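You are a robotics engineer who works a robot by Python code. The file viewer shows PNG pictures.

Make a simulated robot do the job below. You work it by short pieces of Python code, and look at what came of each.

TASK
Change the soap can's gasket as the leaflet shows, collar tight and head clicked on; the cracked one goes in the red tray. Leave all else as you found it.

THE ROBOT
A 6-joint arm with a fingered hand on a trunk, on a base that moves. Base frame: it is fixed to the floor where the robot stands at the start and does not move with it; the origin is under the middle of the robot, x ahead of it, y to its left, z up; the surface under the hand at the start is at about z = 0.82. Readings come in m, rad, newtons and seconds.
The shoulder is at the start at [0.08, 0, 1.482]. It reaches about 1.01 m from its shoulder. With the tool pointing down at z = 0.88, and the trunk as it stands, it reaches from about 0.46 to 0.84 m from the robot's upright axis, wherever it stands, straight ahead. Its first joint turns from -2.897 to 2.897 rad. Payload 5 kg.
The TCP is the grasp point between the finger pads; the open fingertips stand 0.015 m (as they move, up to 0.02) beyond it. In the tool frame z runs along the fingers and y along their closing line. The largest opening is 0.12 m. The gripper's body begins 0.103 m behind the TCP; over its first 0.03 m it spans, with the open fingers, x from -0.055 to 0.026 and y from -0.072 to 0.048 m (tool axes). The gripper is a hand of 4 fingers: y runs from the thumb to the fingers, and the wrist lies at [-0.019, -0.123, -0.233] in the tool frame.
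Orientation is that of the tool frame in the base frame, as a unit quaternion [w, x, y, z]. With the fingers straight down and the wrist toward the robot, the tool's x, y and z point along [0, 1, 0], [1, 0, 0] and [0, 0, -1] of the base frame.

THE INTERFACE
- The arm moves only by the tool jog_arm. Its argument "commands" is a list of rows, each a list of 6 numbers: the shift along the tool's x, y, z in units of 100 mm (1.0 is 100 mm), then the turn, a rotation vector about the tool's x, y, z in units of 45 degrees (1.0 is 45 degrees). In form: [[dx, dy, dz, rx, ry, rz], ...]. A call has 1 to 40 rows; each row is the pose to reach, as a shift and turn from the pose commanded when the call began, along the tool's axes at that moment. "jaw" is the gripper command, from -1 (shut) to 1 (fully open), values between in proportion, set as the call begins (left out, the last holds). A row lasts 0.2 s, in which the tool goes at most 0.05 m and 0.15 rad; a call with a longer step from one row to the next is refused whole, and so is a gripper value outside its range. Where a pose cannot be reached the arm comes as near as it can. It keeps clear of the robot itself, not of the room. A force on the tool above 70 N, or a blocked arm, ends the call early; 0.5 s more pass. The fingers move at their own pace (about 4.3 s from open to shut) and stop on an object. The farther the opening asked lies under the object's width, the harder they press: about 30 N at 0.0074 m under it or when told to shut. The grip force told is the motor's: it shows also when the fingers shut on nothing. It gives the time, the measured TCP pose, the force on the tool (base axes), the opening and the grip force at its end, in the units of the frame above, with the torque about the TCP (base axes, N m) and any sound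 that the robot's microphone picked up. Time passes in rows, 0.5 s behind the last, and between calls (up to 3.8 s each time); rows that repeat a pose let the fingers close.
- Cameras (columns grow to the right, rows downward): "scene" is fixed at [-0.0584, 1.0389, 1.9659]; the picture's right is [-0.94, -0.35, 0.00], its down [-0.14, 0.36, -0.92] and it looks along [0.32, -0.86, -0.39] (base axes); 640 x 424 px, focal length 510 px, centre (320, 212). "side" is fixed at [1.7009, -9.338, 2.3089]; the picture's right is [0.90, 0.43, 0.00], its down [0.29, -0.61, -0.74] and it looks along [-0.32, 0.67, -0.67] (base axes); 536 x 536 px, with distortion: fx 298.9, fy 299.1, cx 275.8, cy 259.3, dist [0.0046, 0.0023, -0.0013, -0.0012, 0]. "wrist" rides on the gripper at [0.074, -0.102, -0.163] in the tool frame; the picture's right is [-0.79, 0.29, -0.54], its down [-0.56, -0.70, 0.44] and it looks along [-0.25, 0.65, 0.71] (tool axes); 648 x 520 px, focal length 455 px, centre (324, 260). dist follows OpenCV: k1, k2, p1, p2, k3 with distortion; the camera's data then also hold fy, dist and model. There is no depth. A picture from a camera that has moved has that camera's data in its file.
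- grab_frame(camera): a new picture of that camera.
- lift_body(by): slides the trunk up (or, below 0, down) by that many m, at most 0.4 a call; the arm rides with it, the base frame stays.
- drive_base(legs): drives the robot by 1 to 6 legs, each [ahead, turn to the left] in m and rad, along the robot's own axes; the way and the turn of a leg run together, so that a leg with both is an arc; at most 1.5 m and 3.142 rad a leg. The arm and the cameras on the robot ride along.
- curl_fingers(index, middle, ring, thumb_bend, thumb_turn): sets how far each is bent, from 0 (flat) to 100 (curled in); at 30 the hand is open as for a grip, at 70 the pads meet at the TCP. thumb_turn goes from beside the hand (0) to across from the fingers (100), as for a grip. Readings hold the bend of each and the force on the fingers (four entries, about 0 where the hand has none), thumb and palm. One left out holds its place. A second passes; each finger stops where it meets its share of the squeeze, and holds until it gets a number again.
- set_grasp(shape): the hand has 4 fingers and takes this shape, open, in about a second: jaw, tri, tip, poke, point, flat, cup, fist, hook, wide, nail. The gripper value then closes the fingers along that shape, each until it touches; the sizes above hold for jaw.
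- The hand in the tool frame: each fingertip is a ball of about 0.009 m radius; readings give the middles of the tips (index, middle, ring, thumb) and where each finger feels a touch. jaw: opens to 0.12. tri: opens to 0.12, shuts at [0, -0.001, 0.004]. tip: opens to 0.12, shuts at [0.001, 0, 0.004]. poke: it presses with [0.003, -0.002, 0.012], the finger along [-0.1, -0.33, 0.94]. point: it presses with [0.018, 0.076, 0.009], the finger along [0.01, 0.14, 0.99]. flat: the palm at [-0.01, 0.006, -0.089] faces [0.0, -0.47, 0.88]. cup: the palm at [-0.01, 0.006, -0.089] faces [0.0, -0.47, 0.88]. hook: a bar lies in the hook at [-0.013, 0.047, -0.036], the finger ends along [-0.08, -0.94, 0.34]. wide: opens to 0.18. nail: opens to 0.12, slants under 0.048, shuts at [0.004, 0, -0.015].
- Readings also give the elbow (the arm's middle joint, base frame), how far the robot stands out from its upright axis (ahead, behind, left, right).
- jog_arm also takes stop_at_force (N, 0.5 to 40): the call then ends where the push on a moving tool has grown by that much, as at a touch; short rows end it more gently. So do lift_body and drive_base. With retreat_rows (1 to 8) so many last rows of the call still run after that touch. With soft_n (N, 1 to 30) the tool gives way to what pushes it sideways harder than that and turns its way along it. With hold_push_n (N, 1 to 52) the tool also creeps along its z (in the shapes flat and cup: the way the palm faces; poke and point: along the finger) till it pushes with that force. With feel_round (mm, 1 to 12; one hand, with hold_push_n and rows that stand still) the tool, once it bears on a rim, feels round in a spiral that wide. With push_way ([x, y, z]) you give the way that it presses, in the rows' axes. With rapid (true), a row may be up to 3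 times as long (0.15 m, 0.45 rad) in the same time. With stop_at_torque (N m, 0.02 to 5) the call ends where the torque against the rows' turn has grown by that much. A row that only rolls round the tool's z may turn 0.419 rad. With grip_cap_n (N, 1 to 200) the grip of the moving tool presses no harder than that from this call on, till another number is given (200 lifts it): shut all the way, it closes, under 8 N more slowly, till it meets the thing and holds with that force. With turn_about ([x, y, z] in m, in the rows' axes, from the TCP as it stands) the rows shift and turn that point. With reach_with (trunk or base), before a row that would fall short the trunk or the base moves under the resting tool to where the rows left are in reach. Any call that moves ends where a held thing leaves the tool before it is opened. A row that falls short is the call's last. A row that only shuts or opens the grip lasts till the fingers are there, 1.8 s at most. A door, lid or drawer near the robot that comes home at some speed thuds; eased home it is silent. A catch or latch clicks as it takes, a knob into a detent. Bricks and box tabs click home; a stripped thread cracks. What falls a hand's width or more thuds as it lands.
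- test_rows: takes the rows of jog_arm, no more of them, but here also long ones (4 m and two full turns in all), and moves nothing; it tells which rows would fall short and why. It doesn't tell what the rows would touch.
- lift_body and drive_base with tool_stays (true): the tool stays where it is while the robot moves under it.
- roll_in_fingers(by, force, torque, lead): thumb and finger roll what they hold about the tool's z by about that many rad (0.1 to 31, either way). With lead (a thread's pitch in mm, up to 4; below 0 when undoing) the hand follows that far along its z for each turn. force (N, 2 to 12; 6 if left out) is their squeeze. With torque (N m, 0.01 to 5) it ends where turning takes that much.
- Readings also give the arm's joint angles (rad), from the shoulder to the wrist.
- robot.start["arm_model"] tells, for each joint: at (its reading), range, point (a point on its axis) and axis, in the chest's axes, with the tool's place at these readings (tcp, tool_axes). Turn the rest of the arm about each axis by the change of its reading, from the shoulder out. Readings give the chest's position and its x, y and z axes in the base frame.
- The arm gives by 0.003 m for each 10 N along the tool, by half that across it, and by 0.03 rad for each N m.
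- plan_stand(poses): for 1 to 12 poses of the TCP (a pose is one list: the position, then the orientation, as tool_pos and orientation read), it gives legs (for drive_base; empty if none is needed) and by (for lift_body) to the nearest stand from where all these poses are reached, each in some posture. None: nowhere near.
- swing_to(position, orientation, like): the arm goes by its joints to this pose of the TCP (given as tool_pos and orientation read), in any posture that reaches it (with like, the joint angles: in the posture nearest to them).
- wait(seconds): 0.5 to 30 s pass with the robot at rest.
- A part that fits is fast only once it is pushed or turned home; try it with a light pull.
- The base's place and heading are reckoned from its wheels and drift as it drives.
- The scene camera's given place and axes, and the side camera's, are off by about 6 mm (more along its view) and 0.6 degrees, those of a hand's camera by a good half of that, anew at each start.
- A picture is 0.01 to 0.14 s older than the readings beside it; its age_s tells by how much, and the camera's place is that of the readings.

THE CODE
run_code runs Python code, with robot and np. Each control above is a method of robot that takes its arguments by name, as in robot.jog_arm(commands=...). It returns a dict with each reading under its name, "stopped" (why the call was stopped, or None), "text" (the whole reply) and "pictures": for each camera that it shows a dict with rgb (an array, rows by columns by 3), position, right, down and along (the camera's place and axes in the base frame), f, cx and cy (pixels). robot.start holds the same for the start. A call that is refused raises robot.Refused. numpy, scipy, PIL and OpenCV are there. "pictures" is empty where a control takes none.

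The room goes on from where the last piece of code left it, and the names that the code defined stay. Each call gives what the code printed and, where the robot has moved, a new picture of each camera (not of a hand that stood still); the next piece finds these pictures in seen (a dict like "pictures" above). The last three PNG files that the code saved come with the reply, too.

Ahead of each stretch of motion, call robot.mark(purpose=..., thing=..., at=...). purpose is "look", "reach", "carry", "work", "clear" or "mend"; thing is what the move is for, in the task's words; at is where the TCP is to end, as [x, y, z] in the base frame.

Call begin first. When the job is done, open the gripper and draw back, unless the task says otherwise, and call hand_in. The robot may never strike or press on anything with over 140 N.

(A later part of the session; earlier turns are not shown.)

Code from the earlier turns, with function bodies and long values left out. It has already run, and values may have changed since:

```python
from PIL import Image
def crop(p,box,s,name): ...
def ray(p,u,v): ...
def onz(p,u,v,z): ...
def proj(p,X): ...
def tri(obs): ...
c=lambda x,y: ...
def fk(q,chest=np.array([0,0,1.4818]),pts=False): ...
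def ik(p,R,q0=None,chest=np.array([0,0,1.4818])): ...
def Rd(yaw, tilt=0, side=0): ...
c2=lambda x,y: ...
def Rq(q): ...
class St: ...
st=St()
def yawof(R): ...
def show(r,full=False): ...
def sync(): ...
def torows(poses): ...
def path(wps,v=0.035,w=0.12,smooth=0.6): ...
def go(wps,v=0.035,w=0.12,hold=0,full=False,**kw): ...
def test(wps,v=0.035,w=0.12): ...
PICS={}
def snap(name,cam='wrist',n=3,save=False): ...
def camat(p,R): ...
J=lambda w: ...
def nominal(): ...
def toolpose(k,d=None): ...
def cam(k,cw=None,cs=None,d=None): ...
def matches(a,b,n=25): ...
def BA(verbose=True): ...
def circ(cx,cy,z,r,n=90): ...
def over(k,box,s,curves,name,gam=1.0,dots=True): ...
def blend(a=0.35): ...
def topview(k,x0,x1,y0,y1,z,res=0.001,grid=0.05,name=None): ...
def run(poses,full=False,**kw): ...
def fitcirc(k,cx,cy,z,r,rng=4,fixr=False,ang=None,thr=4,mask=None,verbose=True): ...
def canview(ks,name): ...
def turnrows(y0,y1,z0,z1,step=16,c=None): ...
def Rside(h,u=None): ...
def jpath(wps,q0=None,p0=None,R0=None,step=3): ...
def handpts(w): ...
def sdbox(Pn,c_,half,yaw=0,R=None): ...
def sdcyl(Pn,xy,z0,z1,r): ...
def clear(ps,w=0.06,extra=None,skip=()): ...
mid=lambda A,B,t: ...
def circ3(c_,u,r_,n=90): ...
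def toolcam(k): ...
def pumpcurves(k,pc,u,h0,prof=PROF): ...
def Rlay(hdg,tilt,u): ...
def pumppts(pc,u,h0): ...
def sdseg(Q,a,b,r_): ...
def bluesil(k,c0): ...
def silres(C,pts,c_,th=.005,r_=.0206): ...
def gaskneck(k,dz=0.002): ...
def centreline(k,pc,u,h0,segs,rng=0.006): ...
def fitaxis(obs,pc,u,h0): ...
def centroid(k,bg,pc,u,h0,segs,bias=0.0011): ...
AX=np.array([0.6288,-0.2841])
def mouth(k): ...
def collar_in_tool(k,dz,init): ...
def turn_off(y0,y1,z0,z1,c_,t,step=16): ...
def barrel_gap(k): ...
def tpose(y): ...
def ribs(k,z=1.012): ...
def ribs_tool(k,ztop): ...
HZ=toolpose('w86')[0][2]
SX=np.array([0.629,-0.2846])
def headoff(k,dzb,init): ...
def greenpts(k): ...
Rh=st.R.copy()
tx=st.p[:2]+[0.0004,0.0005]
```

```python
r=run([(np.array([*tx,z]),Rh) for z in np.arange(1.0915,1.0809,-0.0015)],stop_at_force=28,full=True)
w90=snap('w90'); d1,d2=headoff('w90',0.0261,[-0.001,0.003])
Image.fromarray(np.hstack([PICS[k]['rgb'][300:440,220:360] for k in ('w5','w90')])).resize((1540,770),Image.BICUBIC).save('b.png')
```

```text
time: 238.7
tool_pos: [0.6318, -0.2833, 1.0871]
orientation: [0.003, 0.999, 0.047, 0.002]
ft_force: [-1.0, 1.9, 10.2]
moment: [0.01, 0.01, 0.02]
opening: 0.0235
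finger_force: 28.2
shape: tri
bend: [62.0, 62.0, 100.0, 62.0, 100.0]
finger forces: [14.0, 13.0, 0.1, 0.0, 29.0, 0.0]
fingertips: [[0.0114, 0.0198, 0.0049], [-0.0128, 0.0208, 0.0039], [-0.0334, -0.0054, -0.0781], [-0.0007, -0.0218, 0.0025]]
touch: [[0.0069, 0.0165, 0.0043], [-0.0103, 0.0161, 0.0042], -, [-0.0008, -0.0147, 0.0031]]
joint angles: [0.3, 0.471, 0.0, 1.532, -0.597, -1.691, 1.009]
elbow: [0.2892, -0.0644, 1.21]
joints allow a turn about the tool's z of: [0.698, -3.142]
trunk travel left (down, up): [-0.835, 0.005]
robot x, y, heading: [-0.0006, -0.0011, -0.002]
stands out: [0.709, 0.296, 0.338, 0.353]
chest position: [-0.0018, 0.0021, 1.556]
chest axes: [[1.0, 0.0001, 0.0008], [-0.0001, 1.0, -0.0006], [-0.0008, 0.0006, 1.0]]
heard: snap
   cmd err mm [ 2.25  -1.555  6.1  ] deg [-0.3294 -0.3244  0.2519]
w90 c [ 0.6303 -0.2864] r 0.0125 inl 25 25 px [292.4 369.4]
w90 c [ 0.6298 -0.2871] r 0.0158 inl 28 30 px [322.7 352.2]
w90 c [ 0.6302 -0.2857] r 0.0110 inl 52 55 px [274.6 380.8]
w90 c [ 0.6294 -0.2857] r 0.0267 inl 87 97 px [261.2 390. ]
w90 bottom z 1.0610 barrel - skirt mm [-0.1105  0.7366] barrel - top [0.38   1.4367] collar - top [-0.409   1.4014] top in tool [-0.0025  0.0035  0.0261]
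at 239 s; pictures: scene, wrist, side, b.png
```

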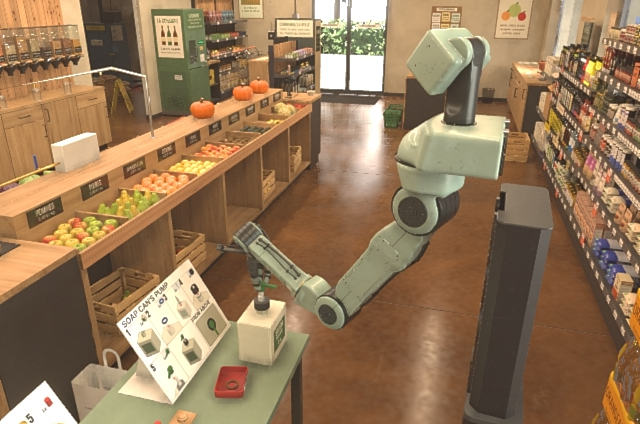

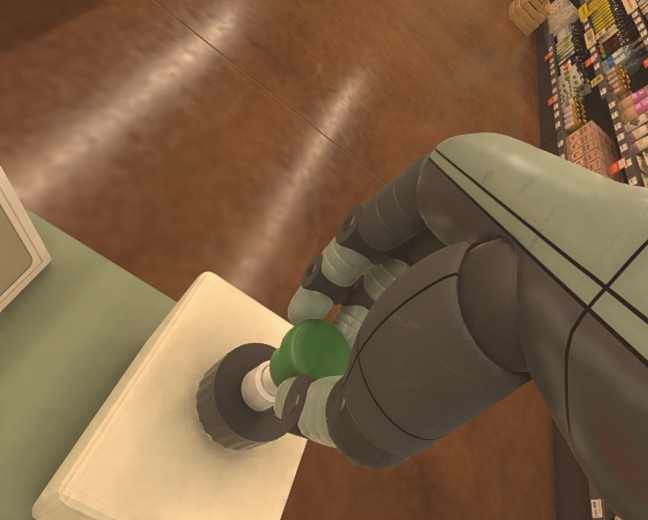

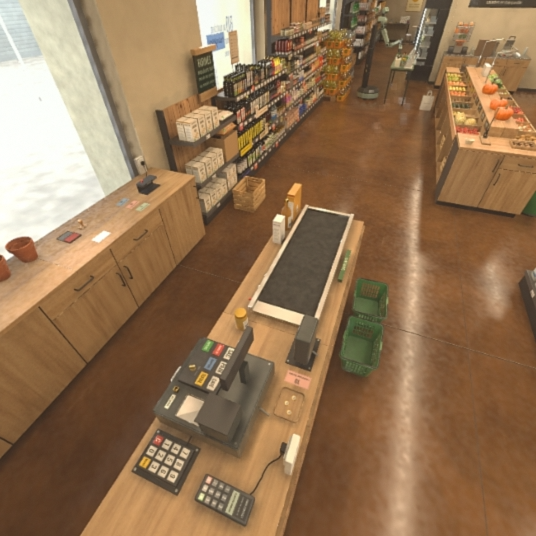

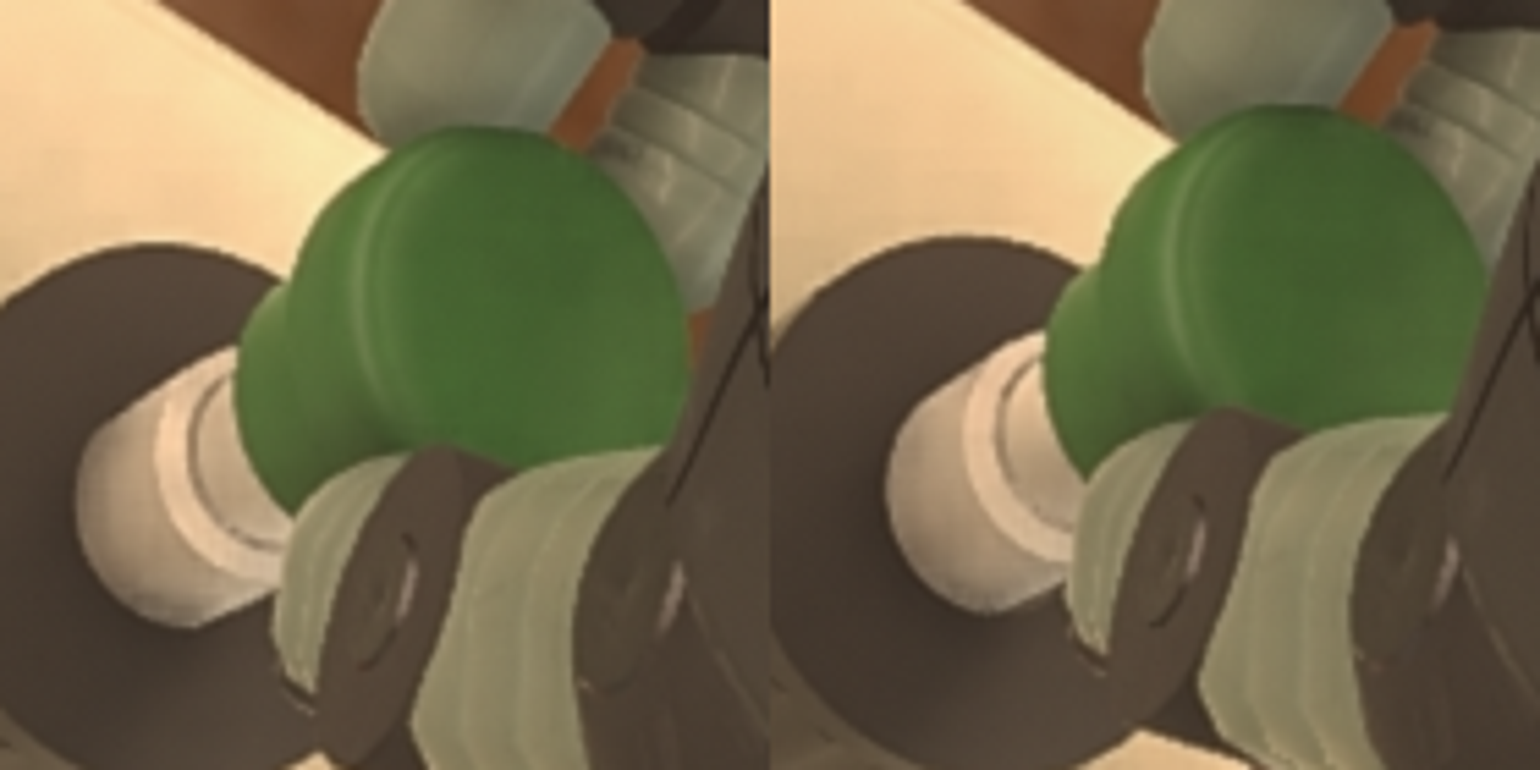

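```python
robot.mark(purpose='work',thing="soap can's head",at=[*tx,1.0895])
r=run([(np.array([*tx,z]),Rh) for z in (1.084,1.087,1.0885,1.0895,1.0895,1.0895)],full=True)
w91=snap('w91'); d1,d2=headoff('w91',0.0261,[-0.001,0.003])
Image.fromarray(np.hstack([PICS[k]['rgb'][300:440,220:360] for k in ('w90','w91')])).resize((1540,770),Image.BICUBIC).save('b.png')
```

```text
time: 240.2
tool_pos: [0.6318, -0.2823, 1.087]
orientation: [0.001, 0.999, 0.045, -0.002]
ft_force: [-1.4, -0.6, -4.1]
mean force: [-1.61, -0.41, -3.92]
moment: [-0.02, 0.04, -0.04]
opening: 0.0226
finger_force: 27.8
shape: tri
bend: [63.0, 61.0, 100.0, 62.0, 100.0]
finger forces: [12.5, 15.2, 0.1, 0.1, 25.3, 0.0]
fingertips: [[0.0126, 0.0208, 0.0049], [-0.0113, 0.0222, 0.005], [-0.0334, -0.0054, -0.0781], [-0.0023, -0.0221, 0.0031]]
touch: [[0.0076, 0.0145, 0.0047], [-0.0076, 0.0168, 0.0051], -, [-0.0014, -0.0153, 0.0033]]
joint angles: [0.3, 0.475, 0.0, 1.534, -0.599, -1.703, 1.004]
elbow: [0.2932, -0.0657, 1.2125]
joints allow a turn about the tool's z of: [0.698, -3.142]
trunk travel left (down, up): [-0.835, 0.005]
robot x, y, heading: [-0.0006, -0.0011, -0.002]
stands out: [0.711, 0.296, 0.338, 0.353]
chest position: [0.0004, -0.0007, 1.5567]
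chest axes: [[1.0, -0.0001, -0.0002], [0.0001, 1.0, 0.0003], [0.0002, -0.0003, 1.0]]
   cmd err mm [ 2.25  -0.555 -2.5  ] deg [-0.1211  0.1437  0.0228]
w91 c [ 0.6306 -0.2848] r 0.0125 inl 25 26 px [291.2 369.7]
w91 c [ 0.63   -0.2854] r 0.0158 inl 28 30 px [321.6 353.1]
w91 c [ 0.6305 -0.2841] r 0.0110 inl 52 56 px [273.3 380.7]
w91 c [ 0.6296 -0.2842] r 0.0267 inl 77 91 px [259.9 389.5]
w91 bottom z 1.0609 barrel - skirt mm [-0.1059  0.6876] barrel - top [0.4283 1.2651] collar - top [-0.3967  1.156 ] top in tool [-0.0019  0.0029  0.0261]
at 240 s; pictures: scene, wrist, side, b.png
```

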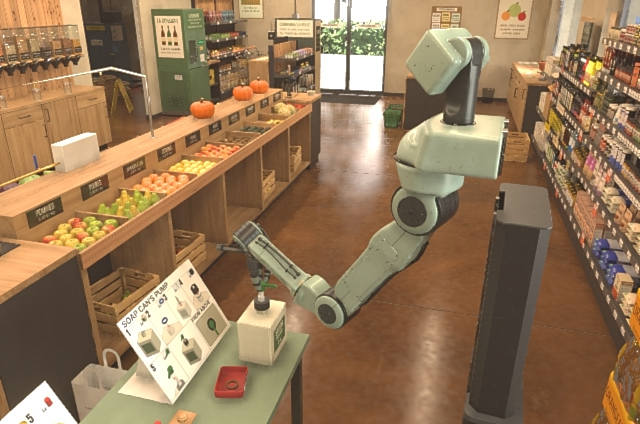

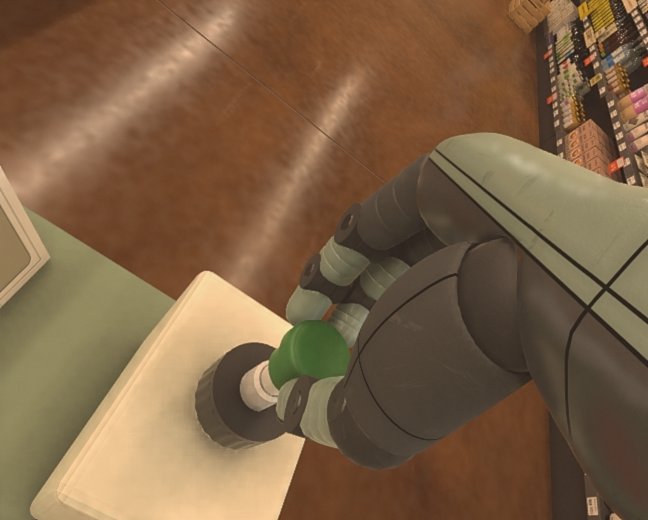

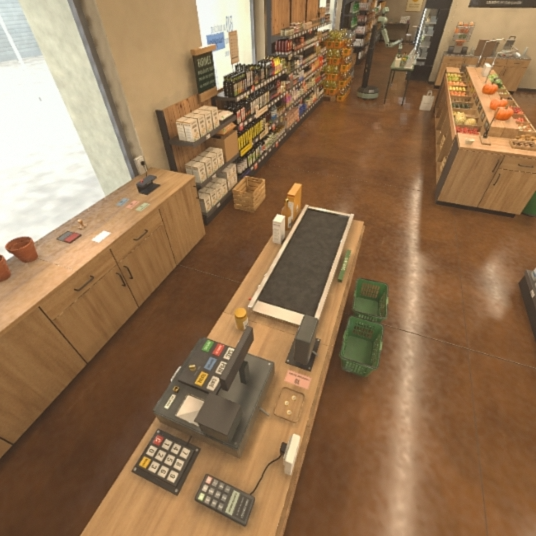

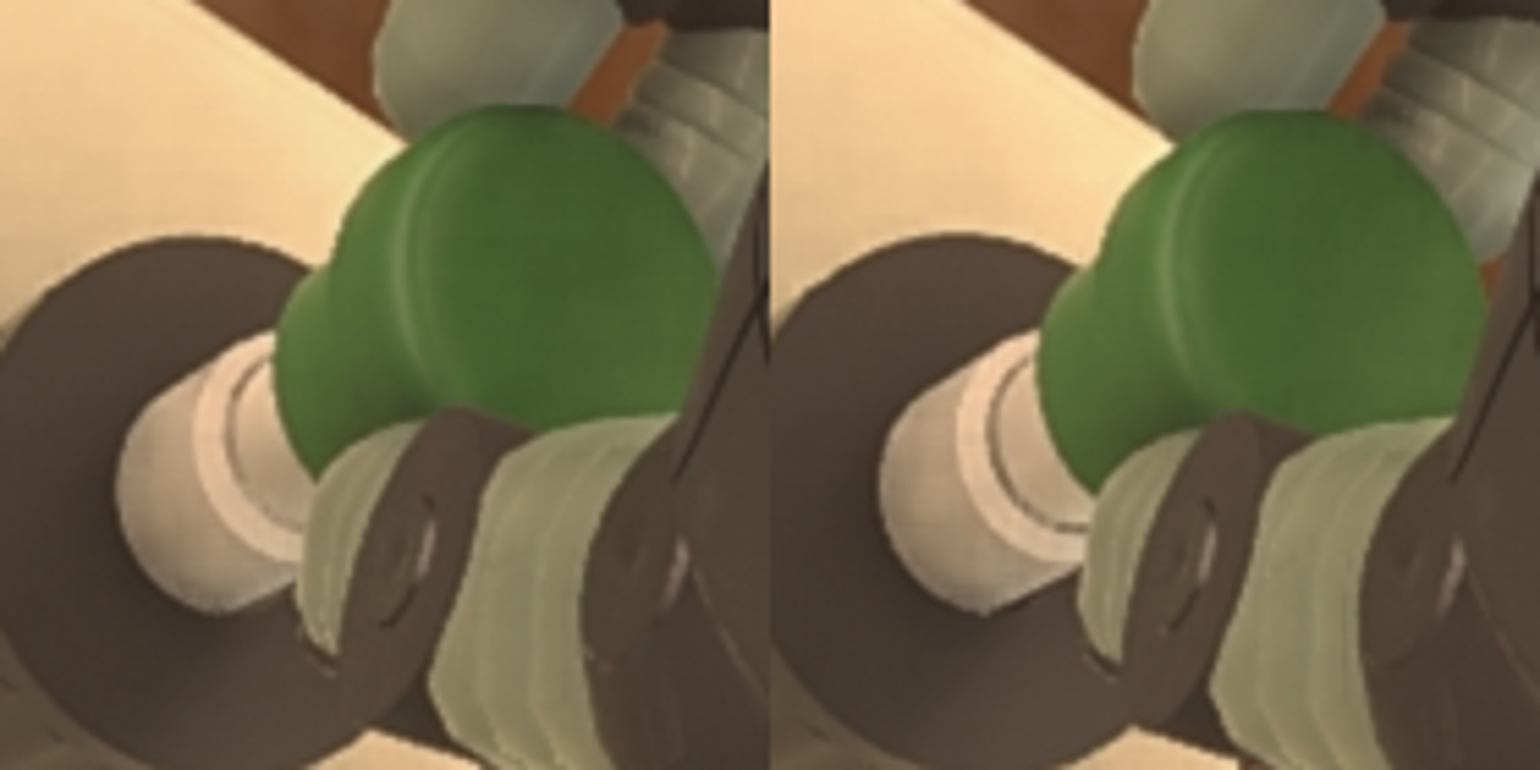

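```python
robot.mark(purpose='clear',thing="soap can's head",at=[0.56,-0.12,1.2])
r=run([(st.p,st.R)],jaw=J(0.06)); blend()
r=go([(st.p+[0,0.002,0.025],Rh),([0.632,-0.274,1.135],Rd(-85))],v=0.02,jaw=J(0.09)); blend()
w92=snap('w92'); s92=snap('s92','scene',6)
Image.fromarray(np.hstack([PICS[k]['rgb'][320:460,170:350] for k in ('w3','w92')])).resize((1620,630),Image.BICUBIC).save('a.png')
Image.fromarray(np.hstack([PICS[k]['rgb'][272:330,235:293] for k in ('s3','s92')])).resize((1600,800),Image.BICUBIC).save('b.png')
Image.fromarray(np.hstack([topview(k,0.57,0.66,-0.33,-0.24,1.087,0.00015,grid=0.01) for k in ('w3','w92')])).save('c.png')
for k in ('s3','s92'): greenpts(k)
```

```text
t 242.8 stopped None pos [0.6319, -0.2824, 1.0869] yaw -84.6 z [-0.0018 -0.0041 -1.    ] F [0.8, 0.1, 0.0] M [0.0, 0.0, -0.01] open 0.0601 grip 0.0 [0.1, 0.0, 0.0, 0.0, 0.1, 0.0]
    mean force : [-0.61, -0.02, -0.26]
    joints allow a turn about the tool's z of : [0.698, -3.142]
   cmd err mm [ 2.35  -0.655 -2.6  ] deg [-0.2303  0.0241  0.2519]
t 244.1 stopped None pos [0.6325, -0.2745, 1.1347] yaw -85.0 z [ 0.0038  0.0042 -1.    ] F [-0.3, 0.0, -0.2] M [-0.02, 0.0, -0.01] open 0.0885 grip 0.1 [0.0, 0.0, 0.0, 0.0, 0.0, 0.1]
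    joints allow a turn about the tool's z of : [0.349, -2.793]
   cmd err mm [ 0.5 -0.5 -0.3] deg [ 0.239  -0.219   0.0438]
s3 spout row centroid by column [285.1 285.3 285.5 285.7 285.9 285.9 286.  286.2 286.3 285.8 280.1 267.7 268.7 269.2] [84. 79. 80. 82. 84. 84. 80. 75. 67. 50. 26. 15. 22. 32.]
s92 spout row centroid by column [284.9 285.1 285.3 285.4 285.6 285.7 285.8 285.9 286.  285.9 282.6 267.5 268.6 269. ] [98. 84. 75. 72. 74. 76. 76. 77. 74. 59. 27. 14. 22. 26.]
at 244 s; pictures: scene, wrist, side, a.png, b.png, c.png
```

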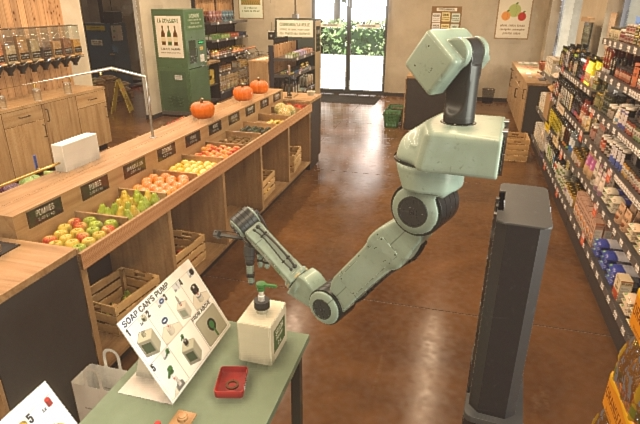

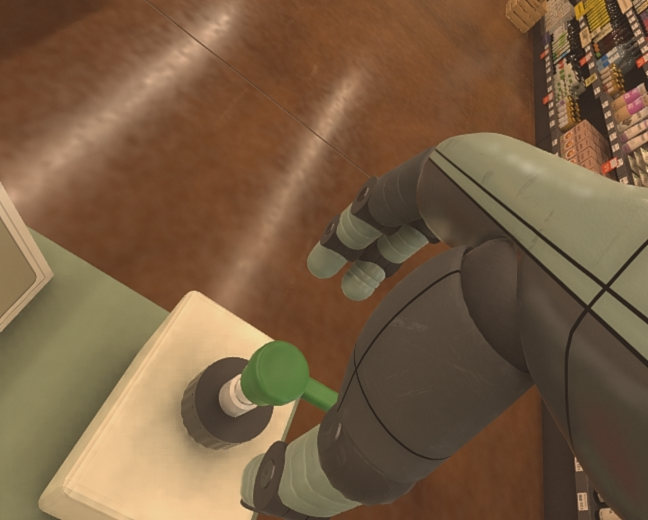

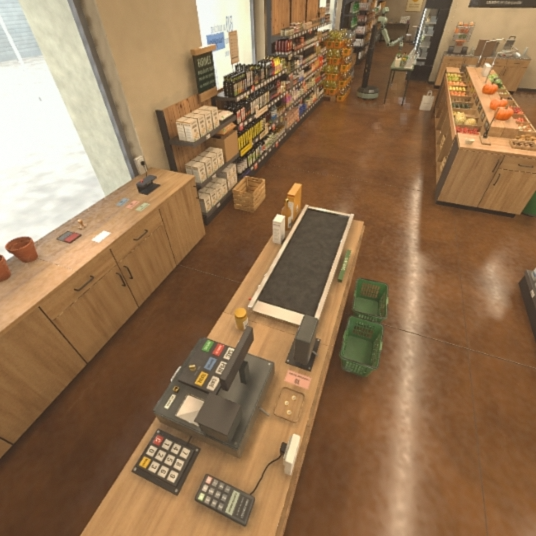

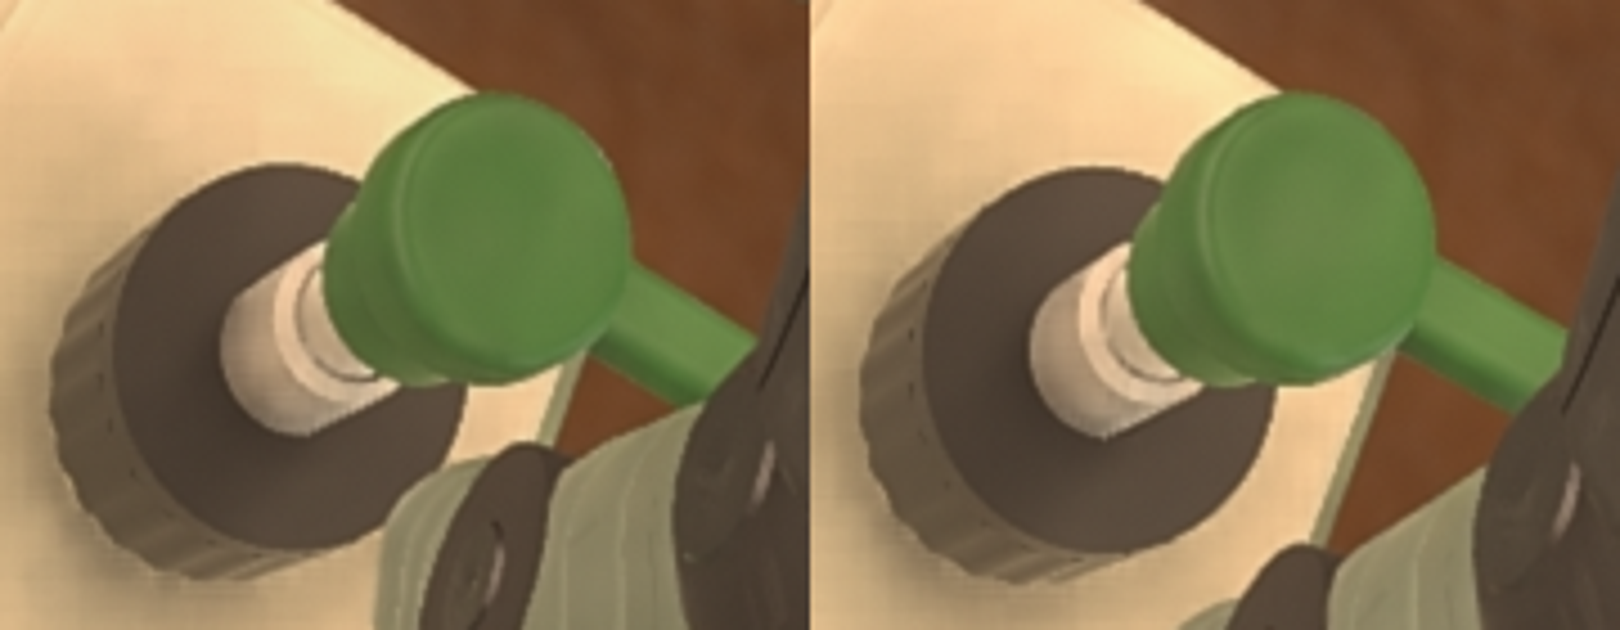

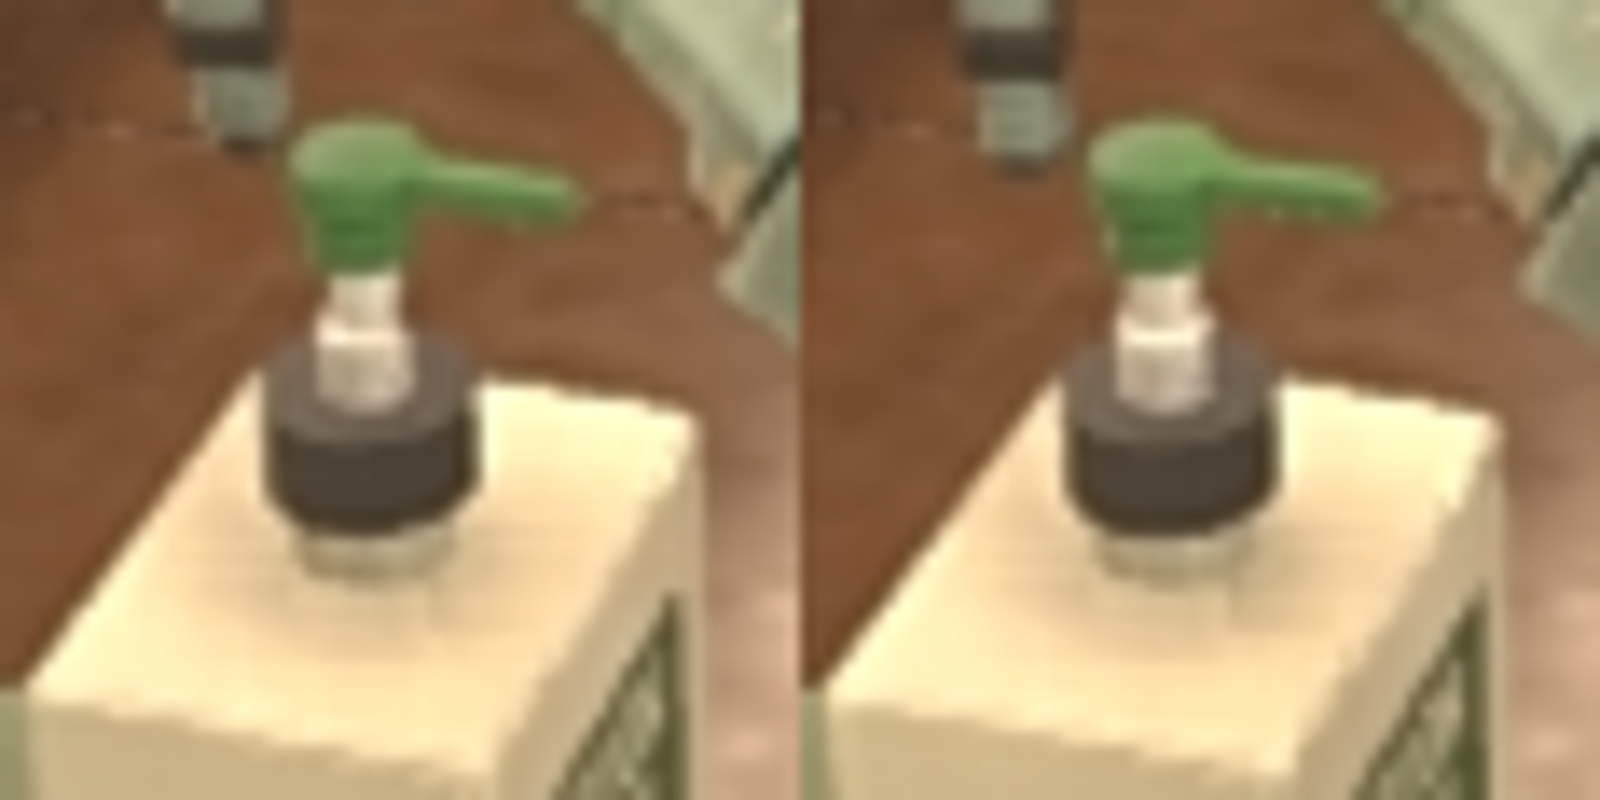

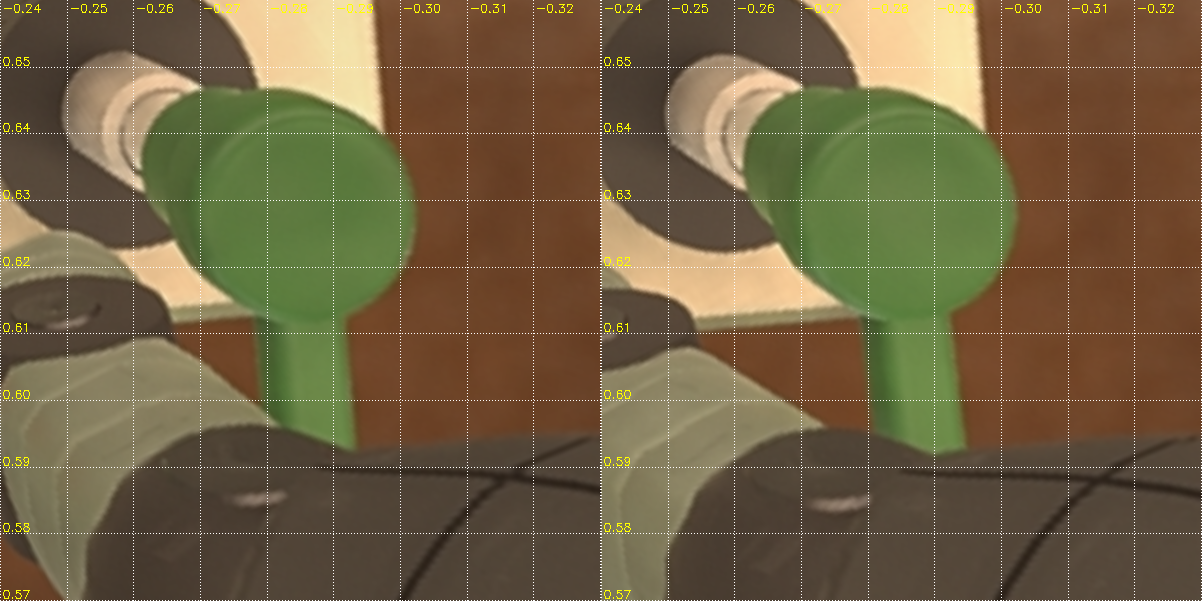

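```python
robot.mark(purpose='clear',thing="soap can",at=[0.61,-0.07,1.19])
wp=[([0.625,-0.22,1.17],Rd(-62)),([0.61,-0.07,1.19],Rd(-10))]
test(wp)
r=go(wp,jaw=1)
s93=snap('s93','scene',6)
Image.fromarray(np.hstack([PICS[k]['rgb'][250:424,100:320] for k in ('s3','s93')])).resize((1760,696),Image.BICUBIC).save('b.png')
print([(l['time'],[x for x in l['text'].split('\n') if 'heard' in x]) for l in st.log if 'heard' in l['text']])
```

```text
every row is in reach
fingertips at the last pose, as now bent (base frame): [[0.664, -0.068, 1.185], [0.661, -0.091, 1.186], [0.597, -0.102, 1.256], [0.556, -0.061, 1.187]]
t 247.2 stopped None pos [0.6093, -0.0697, 1.1884] yaw -10.0 z [-0.0015 -0.0013 -1.    ] F [0.7, -0.8, -1.4] M [0.01, -0.01, 0.02] open 0.1135 grip 0.0 [0.0, 0.0, 0.1, 0.0, 0.0, 0.0]
    joints allow a turn about the tool's z of : [0.873, -1.047]
   cmd err mm [-0.7  0.3 -1.6] deg [-0.0737  0.0878  0.0219]
[(13.0, ['heard: pop']), (238.7, ['heard: snap'])]
at 250 s; pictures: scene, wrist, side, b.png
```

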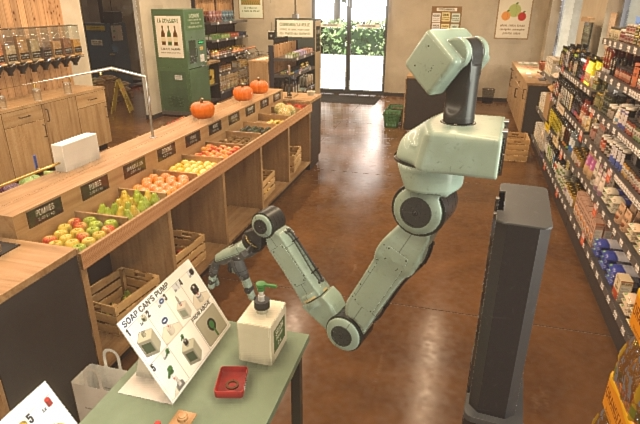

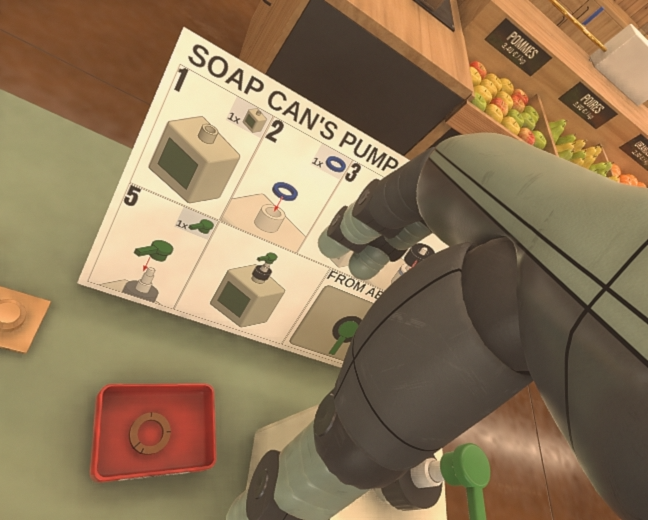

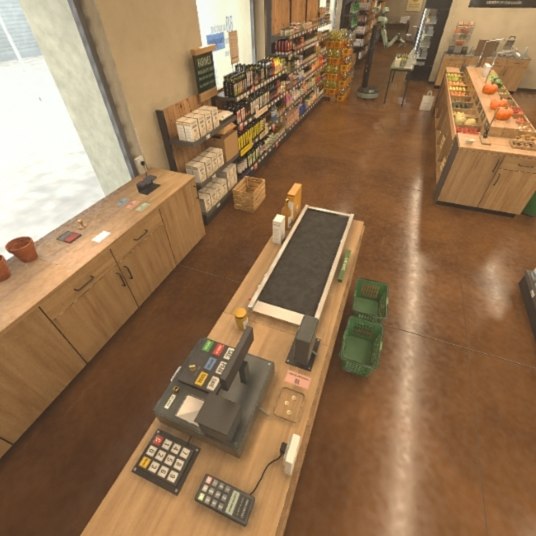

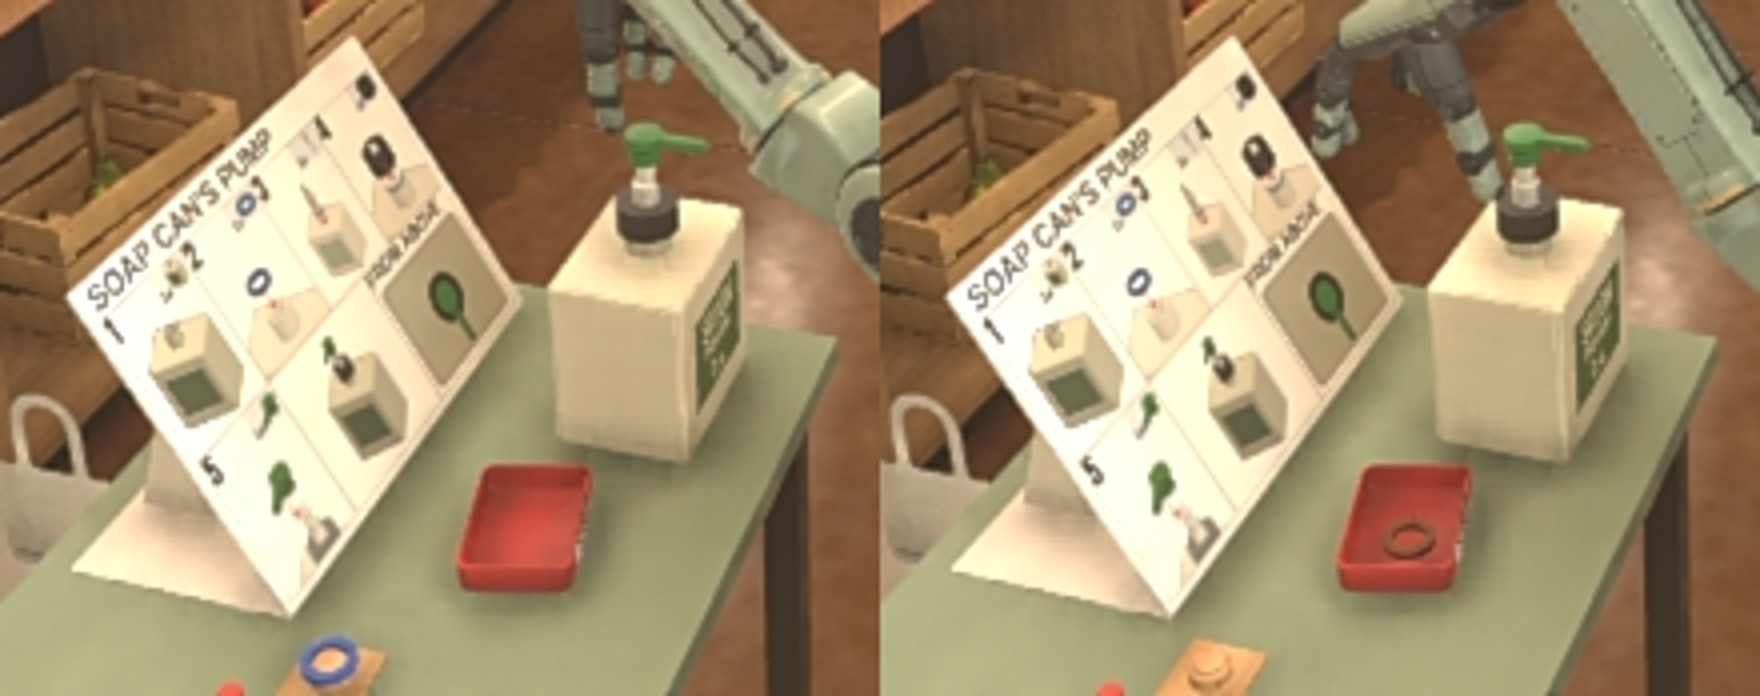

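Request:
hand_in()

```text
Handed in.
```

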